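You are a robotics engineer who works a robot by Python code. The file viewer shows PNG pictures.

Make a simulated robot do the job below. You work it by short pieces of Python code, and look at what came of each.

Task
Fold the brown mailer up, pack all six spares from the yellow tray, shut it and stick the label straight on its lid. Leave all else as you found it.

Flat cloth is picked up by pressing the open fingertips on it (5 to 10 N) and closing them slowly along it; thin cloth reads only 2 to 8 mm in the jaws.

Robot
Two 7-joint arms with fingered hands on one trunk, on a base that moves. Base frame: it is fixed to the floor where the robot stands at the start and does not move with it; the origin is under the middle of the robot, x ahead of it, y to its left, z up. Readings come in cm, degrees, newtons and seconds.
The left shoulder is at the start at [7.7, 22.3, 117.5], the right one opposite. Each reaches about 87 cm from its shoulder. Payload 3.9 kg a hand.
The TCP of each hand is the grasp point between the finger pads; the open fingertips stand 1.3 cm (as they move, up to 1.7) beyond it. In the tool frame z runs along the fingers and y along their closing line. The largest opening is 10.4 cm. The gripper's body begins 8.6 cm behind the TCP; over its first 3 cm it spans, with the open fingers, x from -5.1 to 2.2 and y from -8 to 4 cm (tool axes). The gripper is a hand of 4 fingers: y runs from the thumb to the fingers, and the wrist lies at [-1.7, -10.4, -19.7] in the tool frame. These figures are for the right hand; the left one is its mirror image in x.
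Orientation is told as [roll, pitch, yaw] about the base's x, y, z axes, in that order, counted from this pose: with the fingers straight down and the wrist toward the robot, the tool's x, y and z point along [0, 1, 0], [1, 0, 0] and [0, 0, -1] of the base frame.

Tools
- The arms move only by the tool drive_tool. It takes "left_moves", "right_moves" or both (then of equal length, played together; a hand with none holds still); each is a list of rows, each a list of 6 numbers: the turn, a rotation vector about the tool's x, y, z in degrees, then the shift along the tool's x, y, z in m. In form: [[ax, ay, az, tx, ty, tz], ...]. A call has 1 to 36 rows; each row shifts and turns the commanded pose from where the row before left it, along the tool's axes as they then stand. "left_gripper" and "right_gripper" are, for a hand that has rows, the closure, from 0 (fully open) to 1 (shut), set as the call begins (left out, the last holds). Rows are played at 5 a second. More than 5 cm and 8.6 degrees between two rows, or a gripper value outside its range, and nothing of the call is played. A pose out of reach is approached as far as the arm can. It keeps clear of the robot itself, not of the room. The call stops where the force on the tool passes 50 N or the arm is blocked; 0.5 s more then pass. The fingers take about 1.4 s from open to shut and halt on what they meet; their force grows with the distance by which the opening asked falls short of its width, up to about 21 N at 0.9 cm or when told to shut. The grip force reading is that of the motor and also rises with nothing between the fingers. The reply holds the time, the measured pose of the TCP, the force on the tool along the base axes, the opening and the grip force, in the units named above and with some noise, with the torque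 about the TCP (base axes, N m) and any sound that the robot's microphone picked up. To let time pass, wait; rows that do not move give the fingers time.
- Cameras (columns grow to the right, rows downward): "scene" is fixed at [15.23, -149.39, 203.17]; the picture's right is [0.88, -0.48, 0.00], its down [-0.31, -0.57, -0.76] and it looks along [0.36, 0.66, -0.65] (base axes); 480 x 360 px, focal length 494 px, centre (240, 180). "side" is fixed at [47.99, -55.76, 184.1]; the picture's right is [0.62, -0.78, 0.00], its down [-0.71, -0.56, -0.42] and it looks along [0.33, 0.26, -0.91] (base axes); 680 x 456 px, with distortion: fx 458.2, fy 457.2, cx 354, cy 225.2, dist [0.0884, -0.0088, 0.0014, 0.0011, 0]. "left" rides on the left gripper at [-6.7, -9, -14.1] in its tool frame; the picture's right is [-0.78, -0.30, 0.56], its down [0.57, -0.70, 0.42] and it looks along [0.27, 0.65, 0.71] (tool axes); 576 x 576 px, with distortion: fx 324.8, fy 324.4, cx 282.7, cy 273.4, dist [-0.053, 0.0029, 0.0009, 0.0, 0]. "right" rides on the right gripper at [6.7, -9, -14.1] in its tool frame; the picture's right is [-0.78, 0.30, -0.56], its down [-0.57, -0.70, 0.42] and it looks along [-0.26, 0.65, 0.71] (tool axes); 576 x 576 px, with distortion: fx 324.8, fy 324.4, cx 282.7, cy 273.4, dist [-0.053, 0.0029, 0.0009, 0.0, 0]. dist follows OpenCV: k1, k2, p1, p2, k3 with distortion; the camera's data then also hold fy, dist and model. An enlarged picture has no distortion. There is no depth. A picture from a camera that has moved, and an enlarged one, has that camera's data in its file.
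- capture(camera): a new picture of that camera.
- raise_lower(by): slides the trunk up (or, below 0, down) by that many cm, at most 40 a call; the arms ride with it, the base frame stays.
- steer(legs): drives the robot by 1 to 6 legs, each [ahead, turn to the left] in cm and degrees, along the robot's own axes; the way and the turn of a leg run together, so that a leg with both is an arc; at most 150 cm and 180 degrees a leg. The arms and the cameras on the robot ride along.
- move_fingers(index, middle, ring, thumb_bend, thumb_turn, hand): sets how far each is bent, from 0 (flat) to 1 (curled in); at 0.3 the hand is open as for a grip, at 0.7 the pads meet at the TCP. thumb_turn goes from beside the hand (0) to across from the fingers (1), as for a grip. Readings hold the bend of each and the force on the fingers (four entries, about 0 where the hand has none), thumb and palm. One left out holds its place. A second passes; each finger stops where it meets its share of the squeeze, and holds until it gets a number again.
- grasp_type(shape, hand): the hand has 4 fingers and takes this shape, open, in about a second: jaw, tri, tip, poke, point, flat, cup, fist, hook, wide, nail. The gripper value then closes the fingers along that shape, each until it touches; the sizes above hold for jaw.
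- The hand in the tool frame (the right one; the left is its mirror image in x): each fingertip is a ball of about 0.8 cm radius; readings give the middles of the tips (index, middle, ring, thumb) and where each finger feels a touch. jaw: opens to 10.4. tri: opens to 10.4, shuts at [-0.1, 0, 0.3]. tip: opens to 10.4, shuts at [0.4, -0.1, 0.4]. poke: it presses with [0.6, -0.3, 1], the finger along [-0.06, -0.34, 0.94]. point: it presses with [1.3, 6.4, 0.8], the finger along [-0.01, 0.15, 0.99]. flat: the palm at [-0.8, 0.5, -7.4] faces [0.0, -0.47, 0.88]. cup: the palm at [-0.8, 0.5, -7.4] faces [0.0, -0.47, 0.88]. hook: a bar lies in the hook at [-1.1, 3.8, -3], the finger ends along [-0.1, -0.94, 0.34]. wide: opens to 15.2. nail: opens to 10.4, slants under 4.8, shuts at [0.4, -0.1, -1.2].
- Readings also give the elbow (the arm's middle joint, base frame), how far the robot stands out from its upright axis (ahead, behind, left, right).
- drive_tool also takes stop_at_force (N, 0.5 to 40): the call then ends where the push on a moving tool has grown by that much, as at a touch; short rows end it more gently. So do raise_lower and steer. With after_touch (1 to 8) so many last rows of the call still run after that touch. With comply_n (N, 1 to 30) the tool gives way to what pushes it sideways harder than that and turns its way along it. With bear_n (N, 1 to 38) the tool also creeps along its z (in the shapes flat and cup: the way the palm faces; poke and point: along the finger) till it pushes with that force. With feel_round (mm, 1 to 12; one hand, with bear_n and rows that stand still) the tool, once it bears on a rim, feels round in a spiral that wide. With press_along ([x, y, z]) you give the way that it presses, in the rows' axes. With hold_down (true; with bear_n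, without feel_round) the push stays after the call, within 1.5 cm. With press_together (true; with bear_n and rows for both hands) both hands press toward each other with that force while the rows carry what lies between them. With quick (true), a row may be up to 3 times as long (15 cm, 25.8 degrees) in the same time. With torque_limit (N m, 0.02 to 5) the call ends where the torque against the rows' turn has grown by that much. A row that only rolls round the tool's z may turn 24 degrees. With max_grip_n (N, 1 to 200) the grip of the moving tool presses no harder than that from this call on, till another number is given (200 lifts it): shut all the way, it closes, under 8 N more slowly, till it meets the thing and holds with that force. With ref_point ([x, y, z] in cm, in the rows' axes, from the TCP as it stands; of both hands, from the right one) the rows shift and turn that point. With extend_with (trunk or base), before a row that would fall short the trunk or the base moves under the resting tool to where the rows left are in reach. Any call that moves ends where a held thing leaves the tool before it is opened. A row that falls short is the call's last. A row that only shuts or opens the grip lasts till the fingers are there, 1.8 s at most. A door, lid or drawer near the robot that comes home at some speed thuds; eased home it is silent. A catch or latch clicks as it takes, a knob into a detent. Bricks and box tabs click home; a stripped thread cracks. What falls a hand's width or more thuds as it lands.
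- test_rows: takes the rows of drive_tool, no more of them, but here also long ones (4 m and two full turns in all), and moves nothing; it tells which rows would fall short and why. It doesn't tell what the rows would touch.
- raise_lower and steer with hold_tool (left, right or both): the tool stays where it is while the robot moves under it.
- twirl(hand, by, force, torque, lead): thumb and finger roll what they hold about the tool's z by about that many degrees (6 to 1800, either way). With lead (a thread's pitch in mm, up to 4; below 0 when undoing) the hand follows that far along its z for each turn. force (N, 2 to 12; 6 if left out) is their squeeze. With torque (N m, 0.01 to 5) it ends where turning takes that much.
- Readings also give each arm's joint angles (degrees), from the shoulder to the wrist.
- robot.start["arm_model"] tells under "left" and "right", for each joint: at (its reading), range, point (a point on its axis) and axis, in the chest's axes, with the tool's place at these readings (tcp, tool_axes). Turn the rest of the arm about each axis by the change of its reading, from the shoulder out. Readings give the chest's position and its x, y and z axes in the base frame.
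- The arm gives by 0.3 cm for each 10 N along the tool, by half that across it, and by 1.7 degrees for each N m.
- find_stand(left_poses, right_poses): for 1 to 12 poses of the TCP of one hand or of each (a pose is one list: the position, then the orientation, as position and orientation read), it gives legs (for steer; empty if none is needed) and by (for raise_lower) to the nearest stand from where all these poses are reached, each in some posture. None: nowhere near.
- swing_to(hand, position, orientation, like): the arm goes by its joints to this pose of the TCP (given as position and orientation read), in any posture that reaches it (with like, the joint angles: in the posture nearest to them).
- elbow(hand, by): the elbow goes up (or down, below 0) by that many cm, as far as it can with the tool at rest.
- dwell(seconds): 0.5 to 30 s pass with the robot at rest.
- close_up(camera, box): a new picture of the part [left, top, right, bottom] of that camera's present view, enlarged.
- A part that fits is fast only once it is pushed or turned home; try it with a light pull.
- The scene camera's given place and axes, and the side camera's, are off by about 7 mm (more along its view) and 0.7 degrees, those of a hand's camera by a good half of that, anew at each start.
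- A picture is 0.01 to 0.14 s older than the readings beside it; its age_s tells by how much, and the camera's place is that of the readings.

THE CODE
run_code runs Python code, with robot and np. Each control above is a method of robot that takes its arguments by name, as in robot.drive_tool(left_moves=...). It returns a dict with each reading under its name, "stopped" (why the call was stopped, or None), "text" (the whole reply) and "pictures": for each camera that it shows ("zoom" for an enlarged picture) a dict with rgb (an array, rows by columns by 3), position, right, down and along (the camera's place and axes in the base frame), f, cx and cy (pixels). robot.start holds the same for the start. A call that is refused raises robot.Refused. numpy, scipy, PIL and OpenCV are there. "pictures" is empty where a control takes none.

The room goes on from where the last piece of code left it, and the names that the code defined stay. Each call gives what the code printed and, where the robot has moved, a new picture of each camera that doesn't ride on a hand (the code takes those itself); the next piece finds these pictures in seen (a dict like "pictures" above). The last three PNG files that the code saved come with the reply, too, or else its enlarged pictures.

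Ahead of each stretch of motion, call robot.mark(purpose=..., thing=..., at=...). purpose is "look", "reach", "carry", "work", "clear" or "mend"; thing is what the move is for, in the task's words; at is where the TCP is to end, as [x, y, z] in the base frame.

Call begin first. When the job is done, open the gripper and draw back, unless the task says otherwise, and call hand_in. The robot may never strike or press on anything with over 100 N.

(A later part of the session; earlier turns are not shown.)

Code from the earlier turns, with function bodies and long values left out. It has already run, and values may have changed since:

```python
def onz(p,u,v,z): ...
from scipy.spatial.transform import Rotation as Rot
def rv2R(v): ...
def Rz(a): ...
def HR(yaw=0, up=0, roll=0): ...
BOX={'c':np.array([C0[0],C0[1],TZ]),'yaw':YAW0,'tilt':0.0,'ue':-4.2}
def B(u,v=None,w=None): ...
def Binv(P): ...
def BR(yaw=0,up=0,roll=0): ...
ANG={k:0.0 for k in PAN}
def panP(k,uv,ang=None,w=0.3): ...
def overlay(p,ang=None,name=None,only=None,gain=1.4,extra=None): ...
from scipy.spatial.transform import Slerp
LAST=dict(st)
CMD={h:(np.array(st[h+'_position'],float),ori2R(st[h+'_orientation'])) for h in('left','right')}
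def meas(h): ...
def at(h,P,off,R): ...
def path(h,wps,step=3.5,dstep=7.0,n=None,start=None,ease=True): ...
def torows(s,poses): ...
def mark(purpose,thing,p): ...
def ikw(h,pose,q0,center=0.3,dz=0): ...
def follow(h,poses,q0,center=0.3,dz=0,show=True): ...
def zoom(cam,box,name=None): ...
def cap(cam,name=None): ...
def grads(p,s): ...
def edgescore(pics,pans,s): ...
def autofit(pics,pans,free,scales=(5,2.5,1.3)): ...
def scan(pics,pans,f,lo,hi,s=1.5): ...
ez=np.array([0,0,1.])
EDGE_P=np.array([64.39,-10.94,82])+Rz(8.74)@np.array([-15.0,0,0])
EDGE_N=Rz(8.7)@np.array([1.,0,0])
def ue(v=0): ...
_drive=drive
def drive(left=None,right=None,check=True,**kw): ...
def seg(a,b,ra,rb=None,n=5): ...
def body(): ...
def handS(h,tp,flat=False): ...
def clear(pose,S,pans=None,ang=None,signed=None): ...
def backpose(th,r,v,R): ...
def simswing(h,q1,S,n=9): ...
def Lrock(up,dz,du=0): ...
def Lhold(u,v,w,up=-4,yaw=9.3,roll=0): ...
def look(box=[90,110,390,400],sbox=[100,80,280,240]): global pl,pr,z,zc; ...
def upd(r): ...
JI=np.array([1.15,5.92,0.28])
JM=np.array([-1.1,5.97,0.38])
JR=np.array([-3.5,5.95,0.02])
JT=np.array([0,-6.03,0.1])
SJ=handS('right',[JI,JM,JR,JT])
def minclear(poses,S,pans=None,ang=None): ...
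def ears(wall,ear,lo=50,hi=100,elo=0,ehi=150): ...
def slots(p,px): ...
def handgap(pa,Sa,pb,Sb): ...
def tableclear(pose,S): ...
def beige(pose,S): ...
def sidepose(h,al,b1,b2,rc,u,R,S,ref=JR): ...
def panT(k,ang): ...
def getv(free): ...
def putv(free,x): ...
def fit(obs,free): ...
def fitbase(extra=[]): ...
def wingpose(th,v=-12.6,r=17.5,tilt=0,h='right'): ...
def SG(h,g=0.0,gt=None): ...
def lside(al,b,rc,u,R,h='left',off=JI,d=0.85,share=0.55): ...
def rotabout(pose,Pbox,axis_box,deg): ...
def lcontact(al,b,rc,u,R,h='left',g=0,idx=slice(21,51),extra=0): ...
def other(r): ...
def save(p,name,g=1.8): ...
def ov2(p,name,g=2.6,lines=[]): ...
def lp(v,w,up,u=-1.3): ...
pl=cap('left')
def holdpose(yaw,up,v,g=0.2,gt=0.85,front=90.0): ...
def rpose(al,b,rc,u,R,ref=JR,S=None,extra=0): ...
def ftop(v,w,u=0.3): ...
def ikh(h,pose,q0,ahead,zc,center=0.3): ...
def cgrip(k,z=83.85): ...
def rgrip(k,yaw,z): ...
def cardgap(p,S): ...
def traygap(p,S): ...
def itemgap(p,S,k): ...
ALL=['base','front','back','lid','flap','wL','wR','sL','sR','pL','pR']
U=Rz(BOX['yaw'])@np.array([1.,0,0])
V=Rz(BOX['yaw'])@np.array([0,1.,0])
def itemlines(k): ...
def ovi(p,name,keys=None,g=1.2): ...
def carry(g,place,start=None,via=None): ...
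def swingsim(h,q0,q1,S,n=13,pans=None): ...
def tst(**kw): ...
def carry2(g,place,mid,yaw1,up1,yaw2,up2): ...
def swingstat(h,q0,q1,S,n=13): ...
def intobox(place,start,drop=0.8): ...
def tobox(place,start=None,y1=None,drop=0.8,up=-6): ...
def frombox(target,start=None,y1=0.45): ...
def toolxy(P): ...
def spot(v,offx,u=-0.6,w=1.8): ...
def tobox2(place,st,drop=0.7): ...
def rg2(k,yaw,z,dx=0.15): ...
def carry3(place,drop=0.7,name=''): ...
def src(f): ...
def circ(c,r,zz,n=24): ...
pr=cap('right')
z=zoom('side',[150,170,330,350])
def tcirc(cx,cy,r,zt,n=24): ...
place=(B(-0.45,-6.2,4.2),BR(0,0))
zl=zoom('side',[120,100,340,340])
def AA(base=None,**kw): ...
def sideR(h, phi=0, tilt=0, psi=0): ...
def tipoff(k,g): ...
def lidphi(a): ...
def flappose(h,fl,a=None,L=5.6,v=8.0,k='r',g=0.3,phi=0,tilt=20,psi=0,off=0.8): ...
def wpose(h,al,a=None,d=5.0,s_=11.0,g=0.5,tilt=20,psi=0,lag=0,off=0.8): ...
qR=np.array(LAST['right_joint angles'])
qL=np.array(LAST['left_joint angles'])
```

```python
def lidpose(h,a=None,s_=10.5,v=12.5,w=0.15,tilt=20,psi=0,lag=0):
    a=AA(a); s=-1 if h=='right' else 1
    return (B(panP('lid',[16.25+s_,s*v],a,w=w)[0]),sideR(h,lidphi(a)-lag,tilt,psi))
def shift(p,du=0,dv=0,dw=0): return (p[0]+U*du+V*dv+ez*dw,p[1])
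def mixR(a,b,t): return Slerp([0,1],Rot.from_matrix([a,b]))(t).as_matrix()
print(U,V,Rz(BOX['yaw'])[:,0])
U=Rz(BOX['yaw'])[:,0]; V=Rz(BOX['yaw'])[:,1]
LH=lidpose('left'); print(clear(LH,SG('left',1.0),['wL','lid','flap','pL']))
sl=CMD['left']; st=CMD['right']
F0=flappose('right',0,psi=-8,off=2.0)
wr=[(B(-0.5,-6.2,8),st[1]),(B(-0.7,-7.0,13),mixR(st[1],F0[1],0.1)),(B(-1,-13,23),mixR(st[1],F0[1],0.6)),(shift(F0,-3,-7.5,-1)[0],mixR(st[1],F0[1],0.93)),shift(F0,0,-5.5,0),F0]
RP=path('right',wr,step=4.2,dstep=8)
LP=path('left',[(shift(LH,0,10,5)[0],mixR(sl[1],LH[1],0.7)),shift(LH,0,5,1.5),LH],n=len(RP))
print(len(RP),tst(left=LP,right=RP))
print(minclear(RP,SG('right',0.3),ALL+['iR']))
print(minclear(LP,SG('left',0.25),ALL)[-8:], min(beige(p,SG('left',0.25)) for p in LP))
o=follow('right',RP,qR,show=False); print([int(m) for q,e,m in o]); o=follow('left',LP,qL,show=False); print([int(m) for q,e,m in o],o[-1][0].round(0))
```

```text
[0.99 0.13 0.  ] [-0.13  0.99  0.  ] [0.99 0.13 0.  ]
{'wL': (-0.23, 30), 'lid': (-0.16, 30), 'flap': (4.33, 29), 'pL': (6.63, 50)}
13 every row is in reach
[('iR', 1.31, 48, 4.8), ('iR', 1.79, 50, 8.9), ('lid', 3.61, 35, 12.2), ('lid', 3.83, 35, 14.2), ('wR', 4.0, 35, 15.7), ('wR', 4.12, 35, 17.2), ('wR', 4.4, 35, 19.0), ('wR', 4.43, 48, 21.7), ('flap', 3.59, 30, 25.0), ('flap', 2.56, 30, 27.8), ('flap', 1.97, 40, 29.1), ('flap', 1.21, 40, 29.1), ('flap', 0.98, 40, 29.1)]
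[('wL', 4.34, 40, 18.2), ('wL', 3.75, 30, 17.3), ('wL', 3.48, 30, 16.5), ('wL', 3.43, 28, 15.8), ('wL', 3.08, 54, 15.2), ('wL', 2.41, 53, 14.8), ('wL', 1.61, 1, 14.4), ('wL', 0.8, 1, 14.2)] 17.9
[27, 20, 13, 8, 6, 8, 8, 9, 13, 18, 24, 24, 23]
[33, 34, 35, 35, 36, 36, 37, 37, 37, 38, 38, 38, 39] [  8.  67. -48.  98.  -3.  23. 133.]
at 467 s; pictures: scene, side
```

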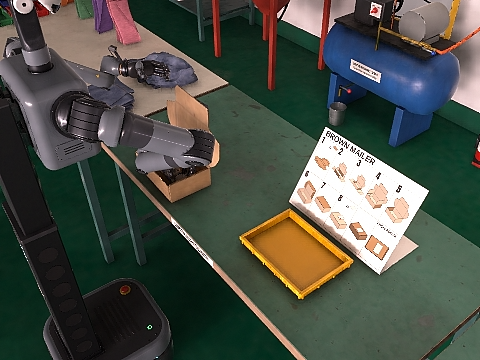

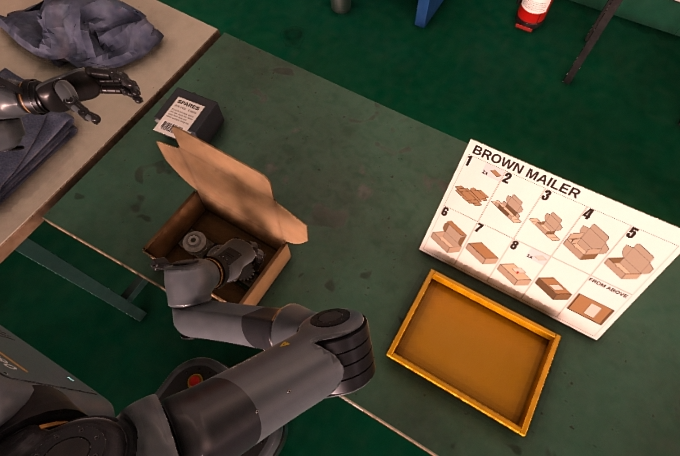

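```python
LH=lidpose('left',v=12.8)
wr=[(B(-0.5,-6.2,8),st[1]),(B(-0.3,-7.5,12.5),mixR(st[1],F0[1],0.12)),(B(1.0,-16,20),mixR(st[1],F0[1],0.55)),(shift(F0,-2.5,-10,-3)[0],mixR(st[1],F0[1],0.93)),shift(F0,0,-6,-0.3),F0]
RP=path('right',wr,step=4.0,dstep=8)
LP=path('left',[(shift(LH,0,10,5)[0],mixR(sl[1],LH[1],0.7)),shift(LH,0,5,1.5),LH],n=len(RP))
mc=minclear(RP,SG('right',0.3),ALL+['iR']); print(mc)
o=follow('right',RP,qR,show=False); print([int(m) for q,e,m in o])
assert min(c[1] for c in mc)>0.8
mark('clear','gear',shift(st,0,0,4))
r=drive(right=[st]*3,rg=0.3,max_grip_n=200); print(r.get('right_touch'))
mark('reach','lid of the brown mailer',F0)
r=drive(left=LP,right=RP); print(r.get('right_touch'),r.get('left_touch'),other(r))
look([120,100,340,340],[120,70,260,220]); overlay(z,name='a.png',only=ALL); overlay(pl,name='b.png',only=ALL); overlay(pr,name='c.png',only=ALL)
```

```text
[('iR', 1.32, 48, 4.6), ('iR', 1.45, 50, 8.3), ('pR', 2.89, 50, 11.3), ('wR', 2.97, 35, 12.9), ('wR', 2.79, 35, 14.1), ('wR', 2.46, 35, 15.3), ('wR', 2.03, 35, 17.0), ('wR', 1.86, 49, 19.5), ('wR', 1.39, 50, 22.4), ('wR', 3.21, 50, 25.1), ('flap', 3.68, 30, 27.4), ('flap', 1.89, 40, 28.8), ('flap', 1.24, 40, 29.1), ('flap', 0.98, 40, 29.1)]
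[28, 21, 14, 11, 10, 13, 15, 17, 20, 23, 24, 24, 24, 23]
t 469.2 stopped None []
  right pos [ 61.33 -14.23  86.  ] box [-0.49 -6.22  4.  ] ori [0.1, 0.0, 7.5] err [-0.04 -0.02  0.01] 0.0 F [0.1, 0.4, 0.6] open 7.46 ff [0.0, 0.0, 0.1, 0.1, 0.0, 0.0] q [60.0, 37.0, -112.0, 112.0, 8.0, -73.0, 121.0]
None
t 472.6 stopped None []
  left pos [ 68.66   5.82 100.73] box [ 9.3  12.75 18.73] ori [-69.9, 4.4, 7.1] err [-0.19 -0.08  0.07] 0.2 F [-0.3, 0.0, 0.2] open 7.71 ff [0.0, 0.1, 0.1, 0.1, 0.0, 0.1] q [9.0, 68.0, -48.0, 98.0, -2.0, 23.0, 133.0]
  right pos [ 69.92 -14.19 115.78] box [ 8.04 -7.26 33.78] ori [70.4, 2.7, 14.5] err [-0.17  0.32  0.4 ] 0.3 F [-0.5, -0.2, 0.2] open 7.46 ff [0.1, 0.0, 0.1, 0.0, 0.1, 0.0] q [36.0, 74.0, -63.0, 120.0, -9.0, 4.0, 154.0]
None None []
at 473 s; pictures: scene, side, a.png, b.png, c.png
```

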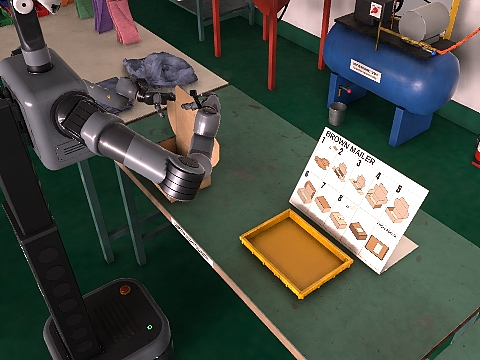

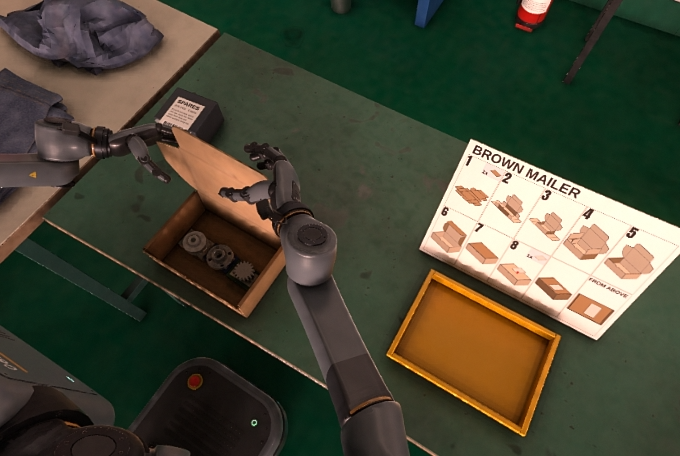

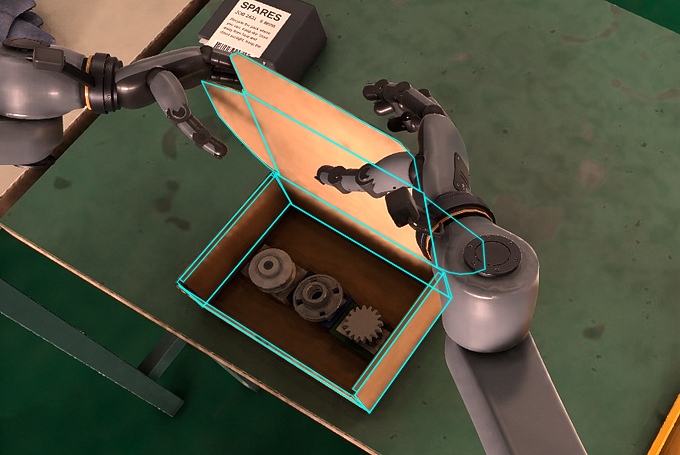

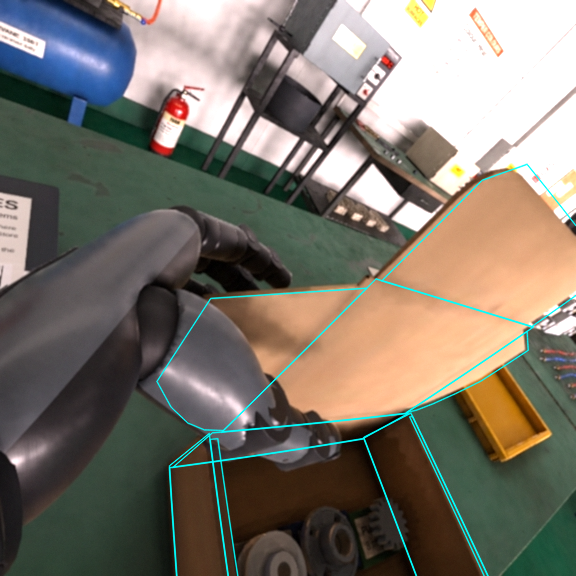

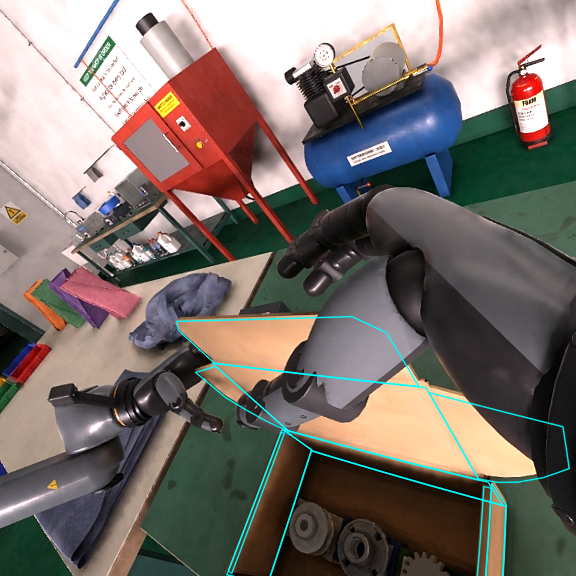

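```python
mark('reach','lid of the brown mailer',LH)
r=drive(left=[LH]*8,lg=1.0); print(r.get('left_touch'),other(r))
assert not r['stopped']
fs=[-4,3,12,24,36,48,60,72,84,94,102,106]
FP=[flappose('right',f,psi=-8,phi=max(f,0)*0.2,L=5.4) for f in fs]
print([clear(p,SG('right',0.3),['flap'],AA(flap=f))['flap'] for f,p in zip(fs,FP)])
mark('work','tuck flap of the brown mailer',FP[-1])
r=drive(left=[LH],right=FP); print(r.get('left_touch'),r.get('right_touch'),other(r))
look([120,100,340,340],[120,70,260,220]); a=AA(flap=106); overlay(z,a,name='a.png',only=ALL); overlay(pl,a,name='b.png',only=ALL); overlay(pr,a,name='c.png',only=ALL)
```

```text
t 477.0 stopped None []
  left pos [ 68.86   5.93 100.76] box [ 9.51 12.83 18.76] ori [-70.1, 4.3, 7.2] err [0.01 0.03 0.1 ] 0.1 F [0.9, -0.9, 0.3] open 0.03 ff [12.2, 5.5, 2.9, 0.0, 19.6, 0.1] q [8.0, 68.0, -48.0, 98.0, -2.0, 23.0, 132.0]
[[-0.73, -0.03, 0.4], [1.13, 0.0, 0.41], [3.0, -0.02, 0.01], [-0.04, -0.32, 0.18]] []
[(-0.37, 40), (-0.15, 40), (-0.05, 50), (-0.05, 50), (-0.05, 50), (-0.05, 50), (-0.05, 50), (-0.05, 50), (-0.05, 50), (-0.05, 50), (-0.05, 50), (-0.05, 50)]
t 479.9 stopped None []
  left pos [ 68.5    5.85 100.69] box [ 9.14 12.8  18.69] ori [-69.9, 4.1, 6.8] err [-0.35 -0.05  0.03] 0.5 F [-4.2, -1.9, -0.1] open 0.03 ff [6.8, 6.0, 6.0, 0.0, 22.8, 0.1] q [8.0, 68.0, -48.0, 98.0, -2.0, 24.0, 132.0]
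  right pos [ 60.88 -15.47 108.38] box [-1.09 -7.4  26.38] ori [67.3, -18.6, 14.9] err [-0.12  0.19  0.22] 0.4 F [3.9, -0.1, 2.9] open 7.46 ff [3.9, 0.7, 0.0, 0.0, 0.0, 0.0] q [-9.0, 52.0, -38.0, 122.0, -29.0, 11.0, 121.0]
[[-0.59, -0.41, 0.32], [1.13, 0.04, 0.32], [3.1, 0.38, 0.13], [-0.03, -0.54, 0.25]] [[1.25, 4.08, 0.57], [-0.98, 3.62, 0.59], None, None] []
at 480 s; pictures: scene, side, a.png, b.png, c.png
```

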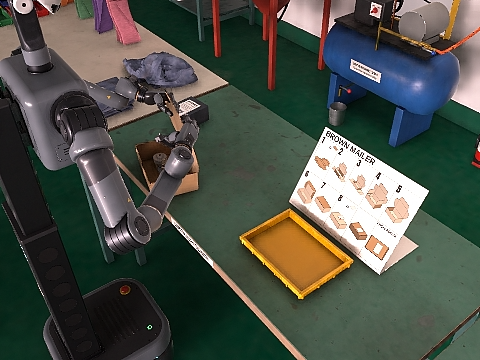

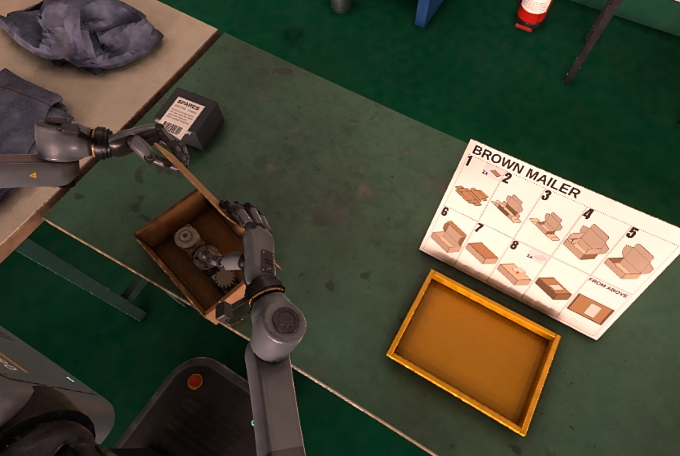

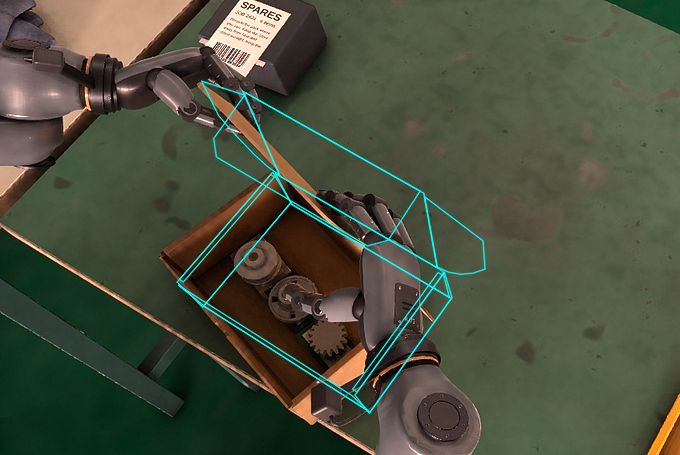

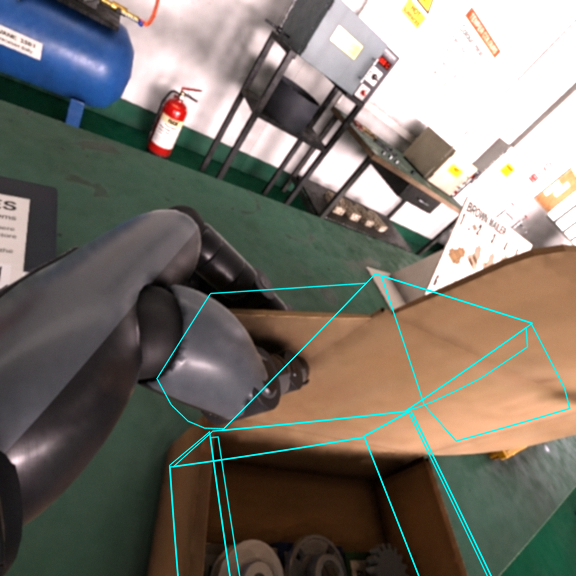

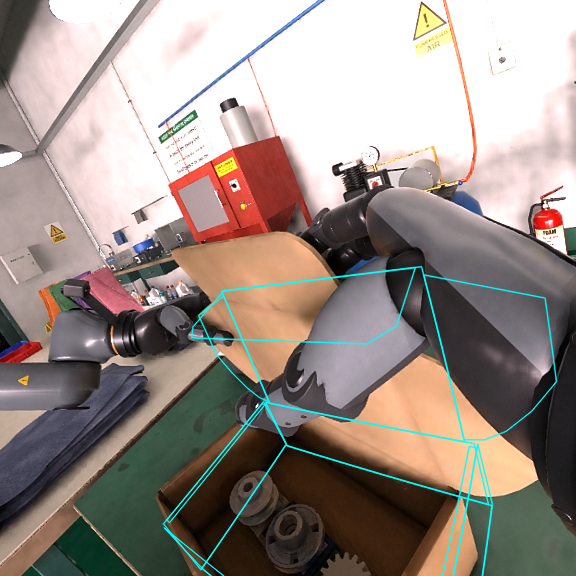

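```python
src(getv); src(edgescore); print(EDGE_P,EDGE_N)
z=zoom('side',[110,110,330,360]); zc=zoom('scene',[110,80,240,230])
save(z,'a.png',1.6); save(zc,'b.png',1.5); save(pr,'c.png',1.3)
```

```text
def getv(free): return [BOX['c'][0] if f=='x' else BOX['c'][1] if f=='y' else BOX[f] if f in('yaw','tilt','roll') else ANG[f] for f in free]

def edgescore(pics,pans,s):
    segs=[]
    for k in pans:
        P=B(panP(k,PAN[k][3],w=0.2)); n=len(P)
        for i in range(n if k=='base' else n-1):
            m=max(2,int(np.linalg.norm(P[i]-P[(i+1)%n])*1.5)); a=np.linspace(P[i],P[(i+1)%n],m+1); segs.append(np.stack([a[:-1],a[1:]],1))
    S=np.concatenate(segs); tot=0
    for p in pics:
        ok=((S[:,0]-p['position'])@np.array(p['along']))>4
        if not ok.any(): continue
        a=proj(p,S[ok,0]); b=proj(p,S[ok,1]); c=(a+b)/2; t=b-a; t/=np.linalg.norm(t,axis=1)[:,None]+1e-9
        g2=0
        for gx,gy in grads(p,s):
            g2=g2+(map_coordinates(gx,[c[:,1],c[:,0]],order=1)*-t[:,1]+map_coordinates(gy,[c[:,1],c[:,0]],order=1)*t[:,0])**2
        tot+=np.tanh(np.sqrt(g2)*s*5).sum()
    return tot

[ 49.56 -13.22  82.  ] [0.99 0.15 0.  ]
at 480 s; pictures: a.png, b.png, c.png
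```

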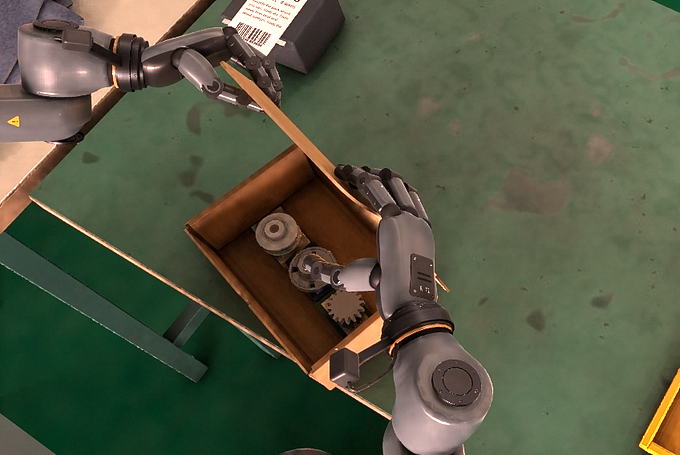

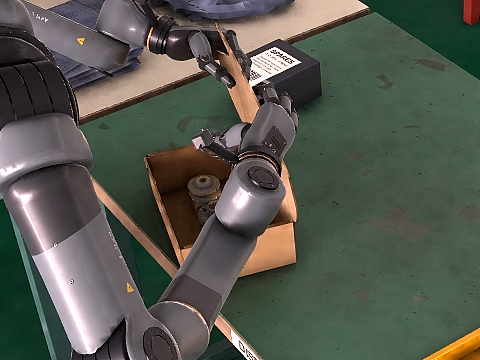

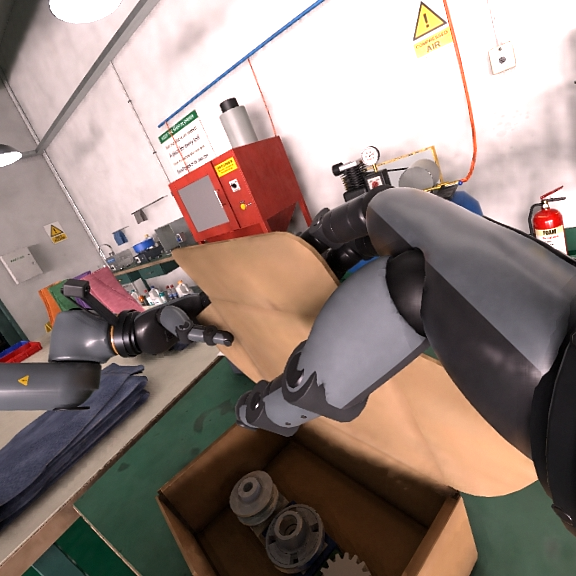

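```python
FL=onz(z,184,226,90.2); BLc=onz(z,296,146,90.2); FR=onz(z,309,375,90.2); print(FL,BLc,FR)
d=FL-FR; yaw=np.degrees(np.arctan2(d[1],d[0]))-90; cc=(BLc+FR)/2; print(yaw,cc)
BOX0=dict(BOX); BOX['c']=np.array([cc[0],cc[1],82.]); BOX['yaw']=float(yaw); ANG['lid']=5; ANG['flap']=12; ANG['wL']=0
pics=[z,zc,pl,pr]
autofit(pics,['front','sL','sR','pL','pR'],['x','y','yaw'])
autofit(pics,['lid','flap','wL','wR'],['lid','flap','wL'],scales=(8,5,2.5,1.3))
overlay(z,name='a.png',only=ALL); overlay(pl,name='b.png',only=ALL); overlay(pr,name='c.png',only=ALL)
```

```text
[52.07  7.85 90.2 ] [68.27  5.49 90.2 ] [ 48.71 -17.28  90.2 ]
-7.6226484425343415 [58.49 -5.9  90.2 ]
{'x': 58.96, 'y': -5.76, 'yaw': -7.29} 405.2
{'lid': 6.9, 'flap': 11.19, 'wL': -3.72} 348.9
at 480 s; pictures: a.png, b.png, c.png
```

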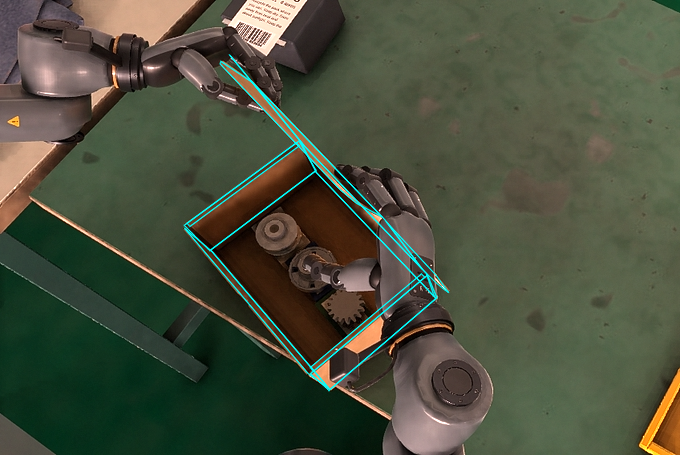

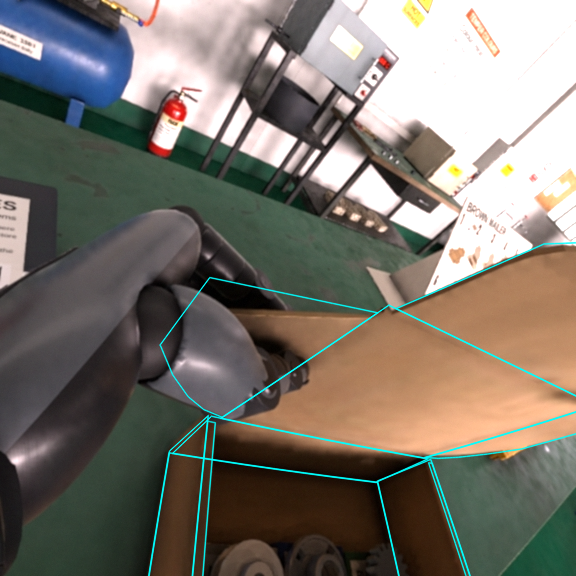

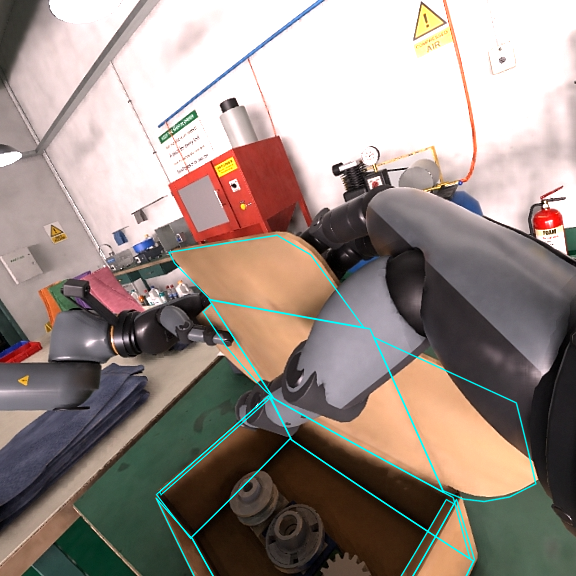

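```python
U=Rz(BOX['yaw'])[:,0]; V=Rz(BOX['yaw'])[:,1]
qR=np.array(LAST['right_joint angles']); qL=np.array(LAST['left_joint angles'])
a0=AA(lid=1.5,flap=0,wL=-5)
def backpose(h,a,s_=12.0,v=3.0,g=0.6,psi=30,tilt=0,lag=8,off=0.8):
    s=-1 if h=='left' else 1
    return at(h,panP('lid',[16.25+s_,s*v],a,w=0.3+off)[0],tipoff('i',g),sideR(h,lidphi(a)-lag,tilt,psi))
SLb=SG('left',0.6)
for psi in(30,40,50):
  BP=backpose('left',a0,psi=psi)
  print('psi',psi,Binv(BP[0]).round(1),[clear(BP,SLb,['lid','flap','wL','wR','pL'],AA(a0,flap=f,wR=w_)) for f,w_ in((110,0),(62,145))])
  print([handgap(BP,SLb,flappose('right',f,a0,psi=-8,phi=f*0.2),SG('right',0.3))[0] for f in(60,90,108)],[handgap(BP,SLb,wpose('right',al,a0,psi=-8),SG('right',0.5))[0] for al in(90,120,140)])
  q,e,m=ikw('left',BP,qL); print(q.round(0),e,m)
```

```text
psi 30 [ 5.  -4.  19.7] [{'lid': (-0.05, 30), 'flap': (-0.45, 1), 'wL': (7.46, 5), 'wR': (7.35, 60), 'pL': (8.43, 17)}, {'lid': (-0.05, 30), 'flap': (3.51, 27), 'wL': (7.46, 5), 'wR': (0.79, 60), 'pL': (8.43, 17)}]
[7.0, 4.4, 2.7] [5.3, 2.7, 1.6]
[-21.  28. -37. 115. -10.   1. 113.] 4.088239499984173e-07 29.134649147610645
psi 40 [ 5.2 -4.5 19.7] [{'lid': (-0.05, 30), 'flap': (-0.41, 0), 'wL': (8.83, 32), 'wR': (6.37, 60), 'pL': (10.62, 16)}, {'lid': (-0.05, 30), 'flap': (3.58, 29), 'wL': (8.83, 32), 'wR': (0.38, 60), 'pL': (10.62, 16)}]
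[6.9, 4.2, 2.5] [4.4, 1.8, 0.6]
[-29.  12. -35. 115. -21.  -2. 107.] 7.686520395992012e-07 29.184952194321767
psi 50 [ 5.5 -4.9 19.6] [{'lid': (-0.05, 30), 'flap': (-0.42, 21), 'wL': (9.81, 34), 'wR': (5.37, 60), 'pL': (11.57, 41)}, {'lid': (-0.05, 30), 'flap': (3.61, 29), 'wL': (9.81, 34), 'wR': (0.2, 60), 'pL': (11.57, 41)}]
[4.7, 3.9, 2.3] [3.7, 1.1, -0.3]
[-39.  -6. -34. 112. -33.   1. 102.] 0.0019650419360934357 17.395687414189503
at 480 s; pictures: none, as the robot has not moved
```

```python
a0=AA(lid=5,flap=0,wL=-5)
BP=backpose('left',a0,s_=10.8,v=1.5,psi=30,off=1.1)
sl=CMD['left']; st=CMD['right']; zl=sl[1][:,2]
out=(sl[0]-zl*8.5,sl[1])
wl=[out,(out[0]-U*7.0-V*0.5-ez*1.2,mixR(sl[1],BP[1],0.35)),(shift(BP,-2.5,10,0.5)[0],mixR(sl[1],BP[1],0.85)),shift(BP,-1.2,2.5,0),BP]
LP=[sl]*2+path('left',wl,step=3.6,dstep=7)
a1=AA(a0,lid=0)
F0=flappose('right',0,a1,psi=-10,off=1.6,L=5.8,v=7.5)
RP=path('right',[(shift(st,2.5,0,2.0)[0],mixR(st[1],F0[1],0.4)),F0],n=7)
print(Binv(st[0]),Binv(F0[0]))
print(minclear(LP,SLb,ALL,a1)); print(minclear(RP,SG('right',0.3),ALL,a1)); print(tst(left=LP), [handgap(p,SLb,RP[min(i,6)],SG('right',0.3))[0] for i,p in enumerate(LP)],min(beige(p,SLb) for p in LP))
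print([int(m) for q,e,m in follow('left',LP,qL,show=False)])
```

```text
[ 3.27 -9.56 26.16] [ 6.73 -7.25 33.81]
[('wL', -0.29, 23, 14.5), ('wL', -0.29, 23, 14.5), ('wL', -0.18, 49, 15.6), ('wL', -0.21, 30, 17.0), ('wL', 1.17, 30, 17.4), ('wL', 3.81, 30, 16.8), ('wL', 6.42, 30, 16.1), ('wL', 5.88, 30, 15.6), ('wL', 4.95, 30, 15.1), ('lid', 4.0, 30, 14.7), ('lid', 3.42, 30, 13.8), ('lid', 2.87, 30, 13.1), ('lid', 2.12, 30, 12.7), ('lid', 1.19, 30, 12.7)]
[('flap', -1.03, 38, 23.8), ('flap', -1.02, 28, 24.3), ('flap', -0.65, 30, 25.0), ('flap', -0.06, 30, 25.9), ('flap', 0.37, 30, 27.1), ('flap', 0.74, 40, 28.6), ('flap', 0.71, 40, 29.5)]
every row is in reach [19.5, 20.0, 22.6, 26.1, 27.5, 28.0, 28.4, 26.8, 23.6, 20.2, 17.6, 15.2, 13.0, 11.9] 15.0
[39, 39, 38, 37, 37, 43, 40, 38, 34, 31, 29, 29, 29, 30]
at 480 s; pictures: scene, side
```

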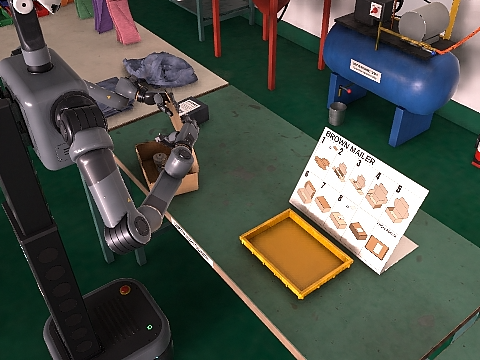

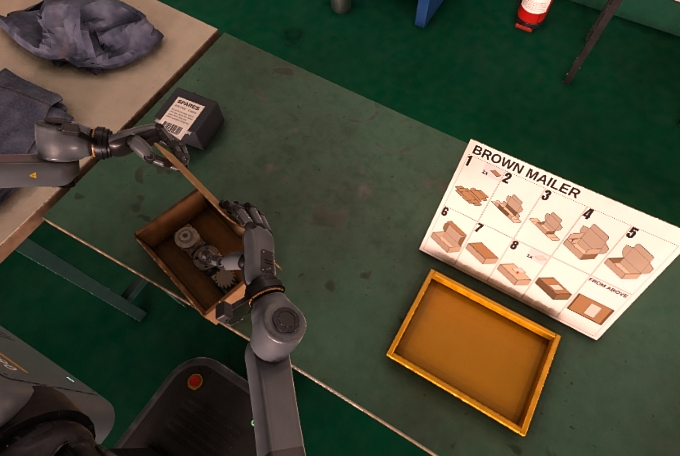

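```python
out=(sl[0]+V*8.3+ez*1.5,mixR(sl[1],BP[1],0.08))
wl=[out,(out[0]-U*6.0+V*0.2-ez*0.8,mixR(sl[1],BP[1],0.35)),(shift(BP,-2.5,10,0.5)[0],mixR(sl[1],BP[1],0.85)),shift(BP,-1.2,2.5,0),BP]
LP=[sl]*2+path('left',wl,step=3.6,dstep=7)
print(minclear(LP,SLb,ALL,AA(a1,wL=4)))
mark('mend','lid of the brown mailer',BP)
r=drive(left=LP,right=RP,lg=0.6); print(r.get('left_touch'),r.get('right_touch'),other(r))
look([110,100,330,360],[110,70,250,230]); pics=[z,zc,pl,pr]; ANG.update(lid=1,flap=3,wL=4)
autofit(pics,['front','sL','sR','pL','pR'],['x','y','yaw'])
autofit(pics,['lid','flap','wL','wR'],['lid','flap','wL'],scales=(8,5,2.5,1.3))
overlay(z,name='a.png',only=ALL); overlay(pl,name='b.png',only=ALL); overlay(pr,name='c.png',only=ALL)
```

```text
[('wL', 0.65, 0, 14.5), ('wL', 0.65, 0, 14.5), ('wL', 1.33, 50, 15.1), ('wL', 1.79, 60, 15.8), ('wL', 2.34, 60, 16.0), ('wL', 2.36, 30, 15.5), ('wL', 3.64, 30, 15.1), ('wL', 3.36, 30, 14.9), ('wL', 3.75, 37, 14.8), ('lid', 3.85, 30, 14.6), ('lid', 3.45, 30, 13.8), ('lid', 2.89, 30, 13.1), ('lid', 2.12, 30, 12.7), ('lid', 1.19, 30, 12.7)]
t 483.7 stopped None []
  left pos [ 62.85  -8.5  100.42] box [ 4.2  -2.22 18.42] ori [-87.7, 3.9, 22.7] err [0.18 0.26 0.18] 0.1 F [0.4, -0.6, 0.1] open 4.13 ff [0.0, 0.0, 0.0, 0.1, 0.0, 0.1] q [-21.0, 30.0, -36.0, 114.0, 5.0, 7.0, 98.0]
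  right pos [ 64.49 -13.57 115.96] box [ 6.47 -7.04 33.96] ori [69.9, 3.2, 1.9] err [-0.23  0.23  0.15] 0.5 F [-0.4, 0.1, -0.5] open 7.4 ff [0.0, 0.0, 0.1, 0.0, 0.1, 0.0] q [15.0, 70.0, -51.0, 138.0, -8.0, -22.0, 144.0]
None None []
{'x': 59.0, 'y': -5.82, 'yaw': -7.7} 291.4
{'lid': -0.6, 'flap': 1.09, 'wL': 2.65} 307.0
at 484 s; pictures: scene, side, a.png, b.png, c.png
```

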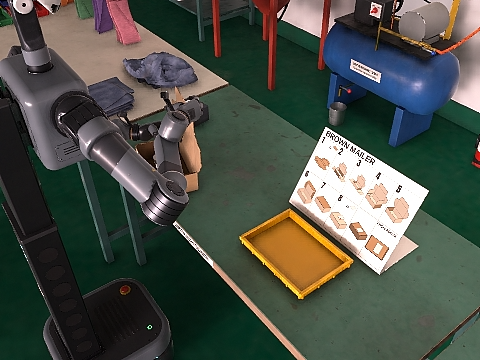

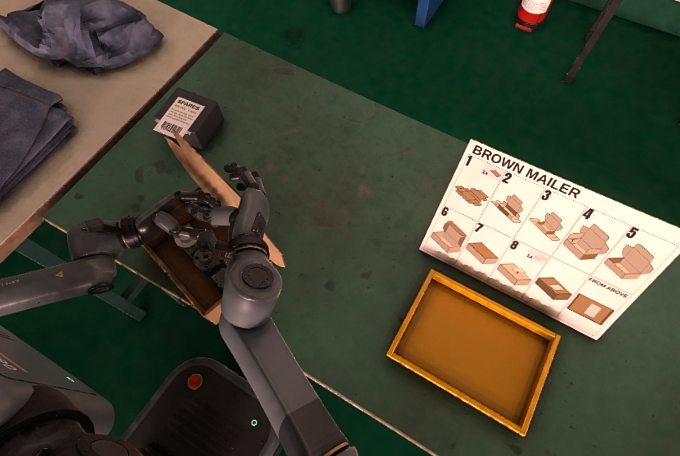

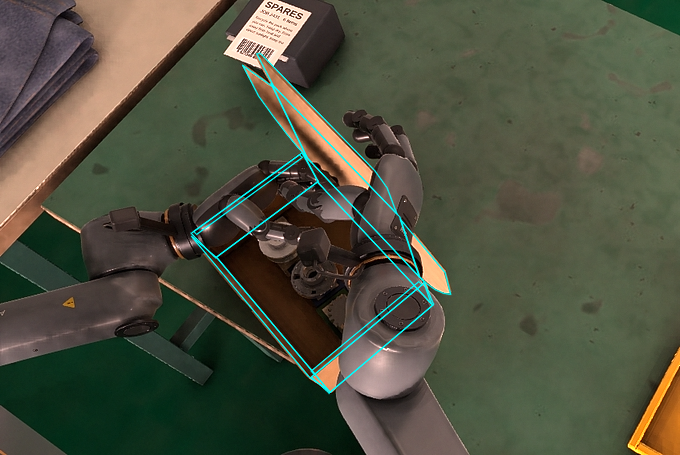

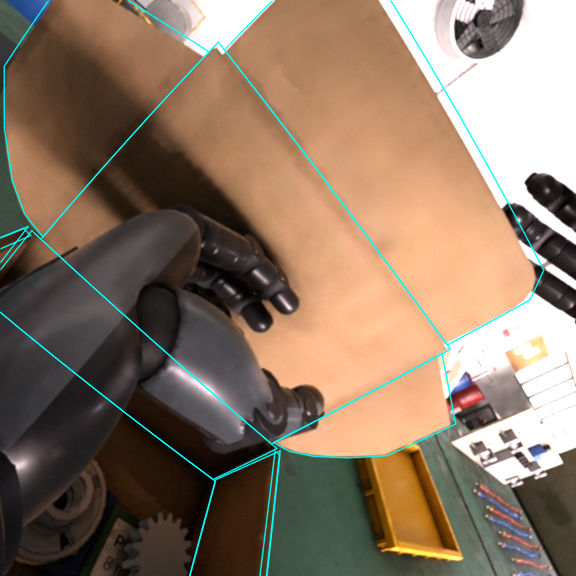

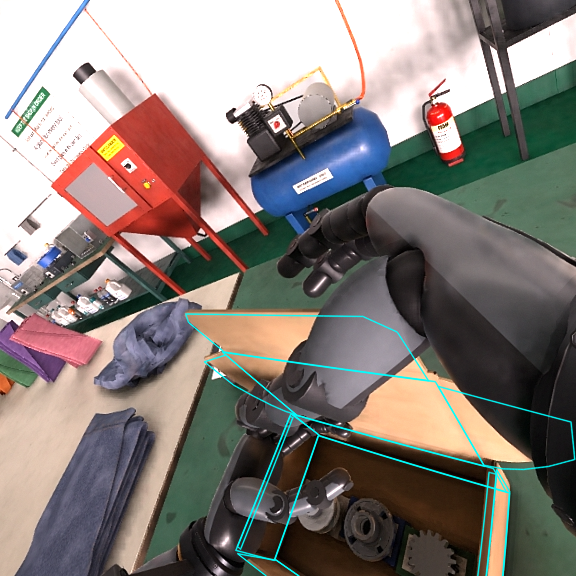

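```python
U=Rz(BOX['yaw'])[:,0]; V=Rz(BOX['yaw'])[:,1]; qR=np.array(LAST['right_joint angles'])
fs=[(0,1,-13),(3,5,-16),(12,6,-19),(24,6,-22),(36,6,-24),(48,6,-25),(60,6,-25),(72,6,-25),(84,6,-25),(94,6,-25),(102,6,-25),(106,6,-25)]
FP=[flappose('right',f,AA(lid=l),psi=ps,phi=f*0.2,L=5.6,v=7.5) for f,l,ps in fs]
print([clear(p,SG('right',0.3),['flap'],AA(flap=f[0],lid=f[1]))['flap'] for f,p in zip(fs,FP)])
print([handgap(BP,SLb,p,SG('right',0.3))[0] for p in FP]); print([(int(q[3]),int(m)) for q,e,m in follow('right',FP,qR,show=False)]); print(tst(right=FP))
mark('work','tuck flap of the brown mailer',FP[-1])
r=drive(left=[BP],right=FP[:6]); print(r.get('left_touch'),r.get('right_touch'),other(r))
look([110,100,330,360],[110,70,250,230]); a=AA(flap=48,lid=6); overlay(z,a,name='a.png',only=ALL); overlay(pl,a,name='b.png',only=ALL); overlay(pr,a,name='c.png',only=ALL)
```

```text
[(-0.1, 40), (-0.05, 50), (-0.05, 50), (-0.05, 50), (-0.05, 50), (-0.05, 50), (-0.05, 50), (-0.05, 50), (-0.05, 50), (-0.05, 50), (-0.05, 50), (-0.05, 50)]
[11.5, 11.2, 11.2, 10.9, 10.2, 9.3, 8.4, 7.4, 6.3, 5.4, 4.7, 4.4]
[(137, 6), (138, 5), (139, 4), (139, 4), (138, 5), (138, 5), (137, 6), (136, 7), (134, 9), (132, 11), (130, 13), (129, 14)]
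every row is in reach
t 485.5 stopped None []
  left pos [ 62.73  -8.57 100.22] box [ 4.07 -2.23 18.22] ori [-87.6, 4.0, 22.8] err [ 0.06  0.19 -0.02] 0.2 F [-5.5, -0.1, -0.6] open 4.06 ff [2.8, 3.2, 0.0, 0.0, 0.0, 0.0] q [-21.0, 30.0, -36.0, 114.0, 5.0, 7.0, 98.0]
  right pos [ 56.72 -13.9  114.2 ] box [-1.18 -8.31 32.2 ] ori [67.7, -1.3, 15.7] err [-0.18 -0.03  0.23] 0.8 F [3.6, 0.7, 3.1] open 7.37 ff [0.0, 0.1, 4.3, 0.0, 0.0, 0.0] q [7.0, 75.0, -51.0, 142.0, -13.0, -8.0, 135.0]
[[-1.39, 3.18, 0.7], [0.73, 4.82, -0.09], None, None] [None, None, [-3.57, 4.1, 0.35], None] []
at 485 s; pictures: scene, side, a.png, b.png, c.png
```

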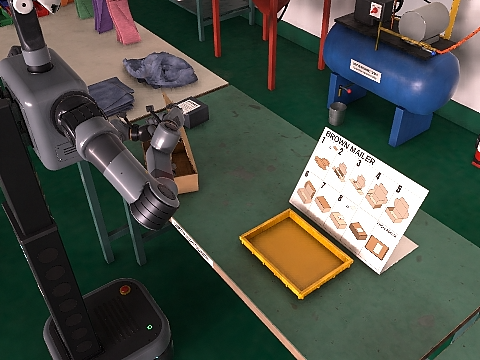

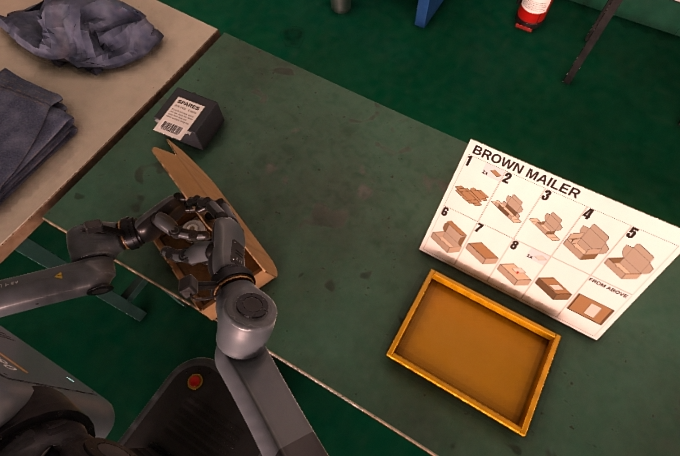

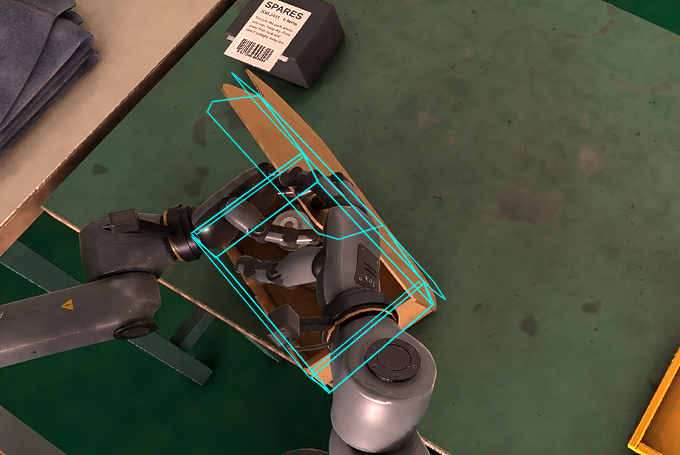

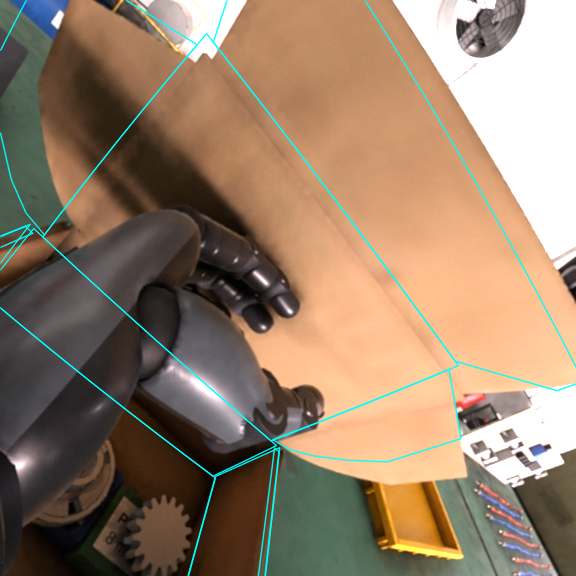

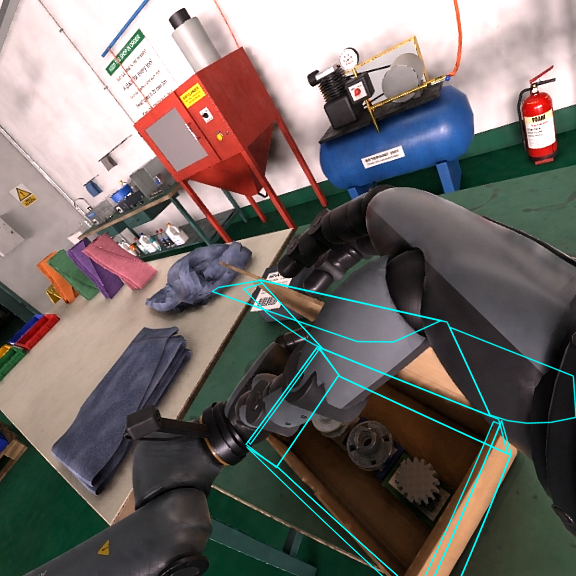

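```python
pics=[z,zc,pl,pr]
best=None
for x,y,yw,l in((60.5,-6.2,-15,18),(61,-6.5,-13,20),(60,-6.5,-16,15)):
    BOX['c']=np.array([x,y,82.]); BOX['yaw']=yw; ANG.update(lid=l,flap=25,wL=2)
    autofit(pics,['front','sL','sR','pL','pR','lid','flap','wL','wR'],['x','y','yaw','lid','flap'],scales=(8,5,2.5,1.3))
    sc=edgescore(pics,['front','sL','sR','pL','pR','lid','flap','wL','wR'],1.3)
    if best is None or sc>best[0]: best=(sc,BOX['c'].copy(),BOX['yaw'],dict(ANG))
BOX['c']=best[1]; BOX['yaw']=best[2]; ANG.update(best[3])
overlay(z,name='a.png',only=ALL); overlay(pl,name='b.png',only=ALL); overlay(pr,name='c.png',only=ALL)
```

```text
{'x': 60.44, 'y': -5.59, 'yaw': -13.5, 'lid': 11.1, 'flap': 28.62} 609.7
{'x': 60.37, 'y': -5.57, 'yaw': -12.88, 'lid': 25.08, 'flap': 16.6} 527.4
{'x': 60.43, 'y': -5.58, 'yaw': -13.51, 'lid': 11.03, 'flap': 28.82} 609.8
at 485 s; pictures: a.png, b.png, c.png
```

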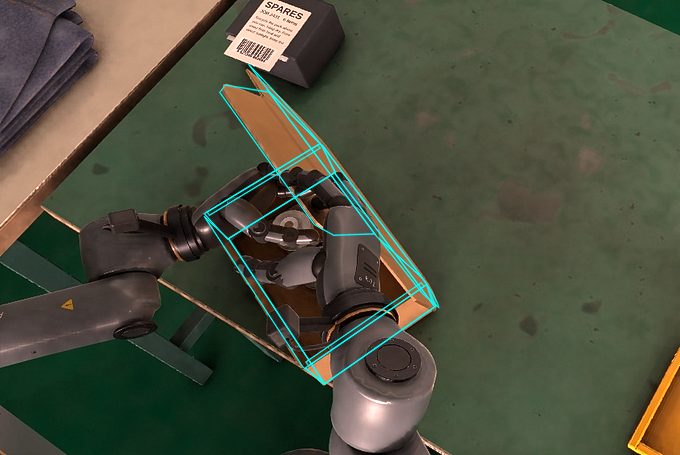

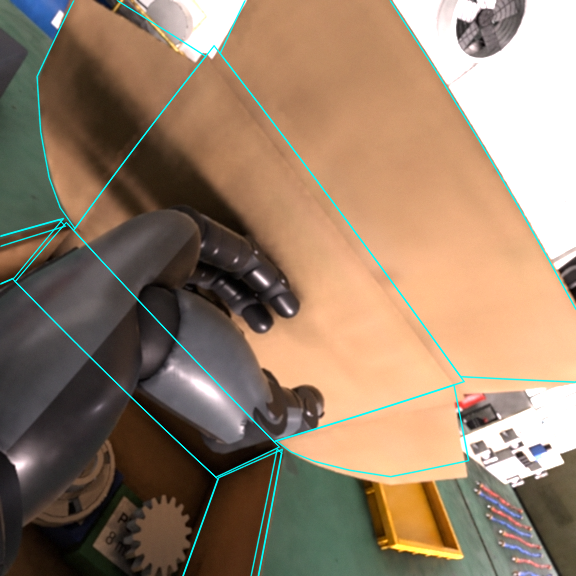

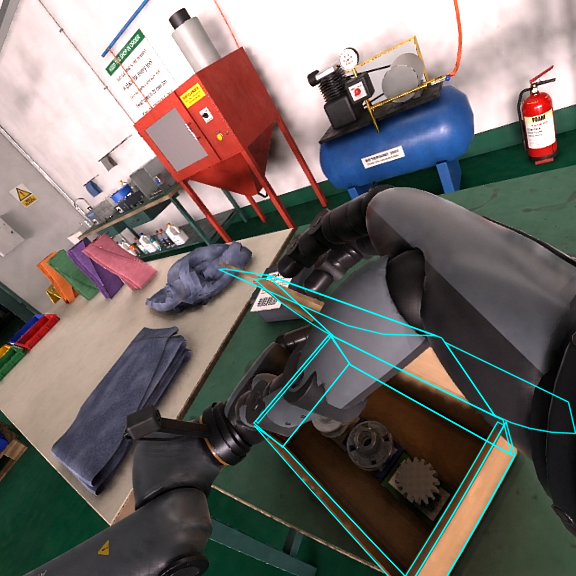

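```python
U=Rz(BOX['yaw'])[:,0]; V=Rz(BOX['yaw'])[:,1]; qR=np.array(LAST['right_joint angles'])
def local(h,k,dig,a=None):
    p=meas(h); t=np.array(LAST[h+'_fingertips'][{'i':0,'m':1,'r':2,'t':3}[dig]]); R,o=panT(k,a or ANG); return (Binv(p[0]+p[1]@t)-o)@R
print('ring on flap',local('right','flap','r')-[32.65,0,0],'left idx on lid',local('left','lid','i')-[16.25,0,0])
lc=local('right','flap','r'); L0=lc[0]-32.65; v0=-lc[1]
fs=[(36,11,-30),(46,11,-30),(57,10.5,-29),(68,10,-28),(79,9.5,-27),(89,9,-26),(98,9,-25),(104,9,-25),(107,9,-25)]
FP=[flappose('right',f,AA(lid=l),psi=ps,phi=8+(f-30)*0.2,L=min(L0,6.3)-(f-29)/78*0.8,v=v0) for f,l,ps in fs]
print(np.array(torows(CMD['right'],FP)).round(3))
print([clear(p,SG('right',0.3),['flap'],AA(flap=f[0],lid=f[1]))['flap'] for f,p in zip(fs,FP)], clear(meas('left'),SLb,['flap'],AA(flap=107,lid=9)))
print([handgap(BP,SLb,p,SG('right',0.3))[0] for p in FP]); print([(int(q[3]),int(m)) for q,e,m in follow('right',FP,qR,show=False)]); print(tst(right=FP))
```

```text
ring on flap [ 5.63 -7.85 -0.42] left idx on lid [11.03 -1.    1.78]
[[-0.25  0.24  2.51  0.   -0.   -0.  ]
 [-0.68 -0.94 -1.63 -0.01 -0.01  0.01]
 [-1.75 -1.02 -1.8  -0.01 -0.01  0.01]
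 [-1.75 -0.99 -1.82 -0.01 -0.    0.01]
 [-1.75 -0.95 -1.83 -0.01 -0.    0.01]
 [-1.68 -0.84 -1.68 -0.01 -0.    0.01]
 [-1.62 -0.73 -1.53 -0.01 -0.    0.01]
 [-0.41 -0.48 -1.02 -0.01 -0.    0.  ]
 [-0.2  -0.24 -0.51 -0.   -0.    0.  ]]
[(-0.05, 50), (-0.05, 50), (-0.05, 50), (-0.05, 50), (-0.05, 50), (-0.05, 50), (-0.05, 50), (-0.05, 50), (-0.05, 50)] {'flap': (0.68, 0)}
[9.5, 8.8, 8.0, 7.2, 6.3, 5.6, 4.9, 4.5, 4.3]
[(140, 3), (140, 3), (139, 4), (138, 5), (136, 7), (134, 9), (132, 11), (130, 13), (130, 13)]
every row is in reach
at 485 s; pictures: scene, side
```

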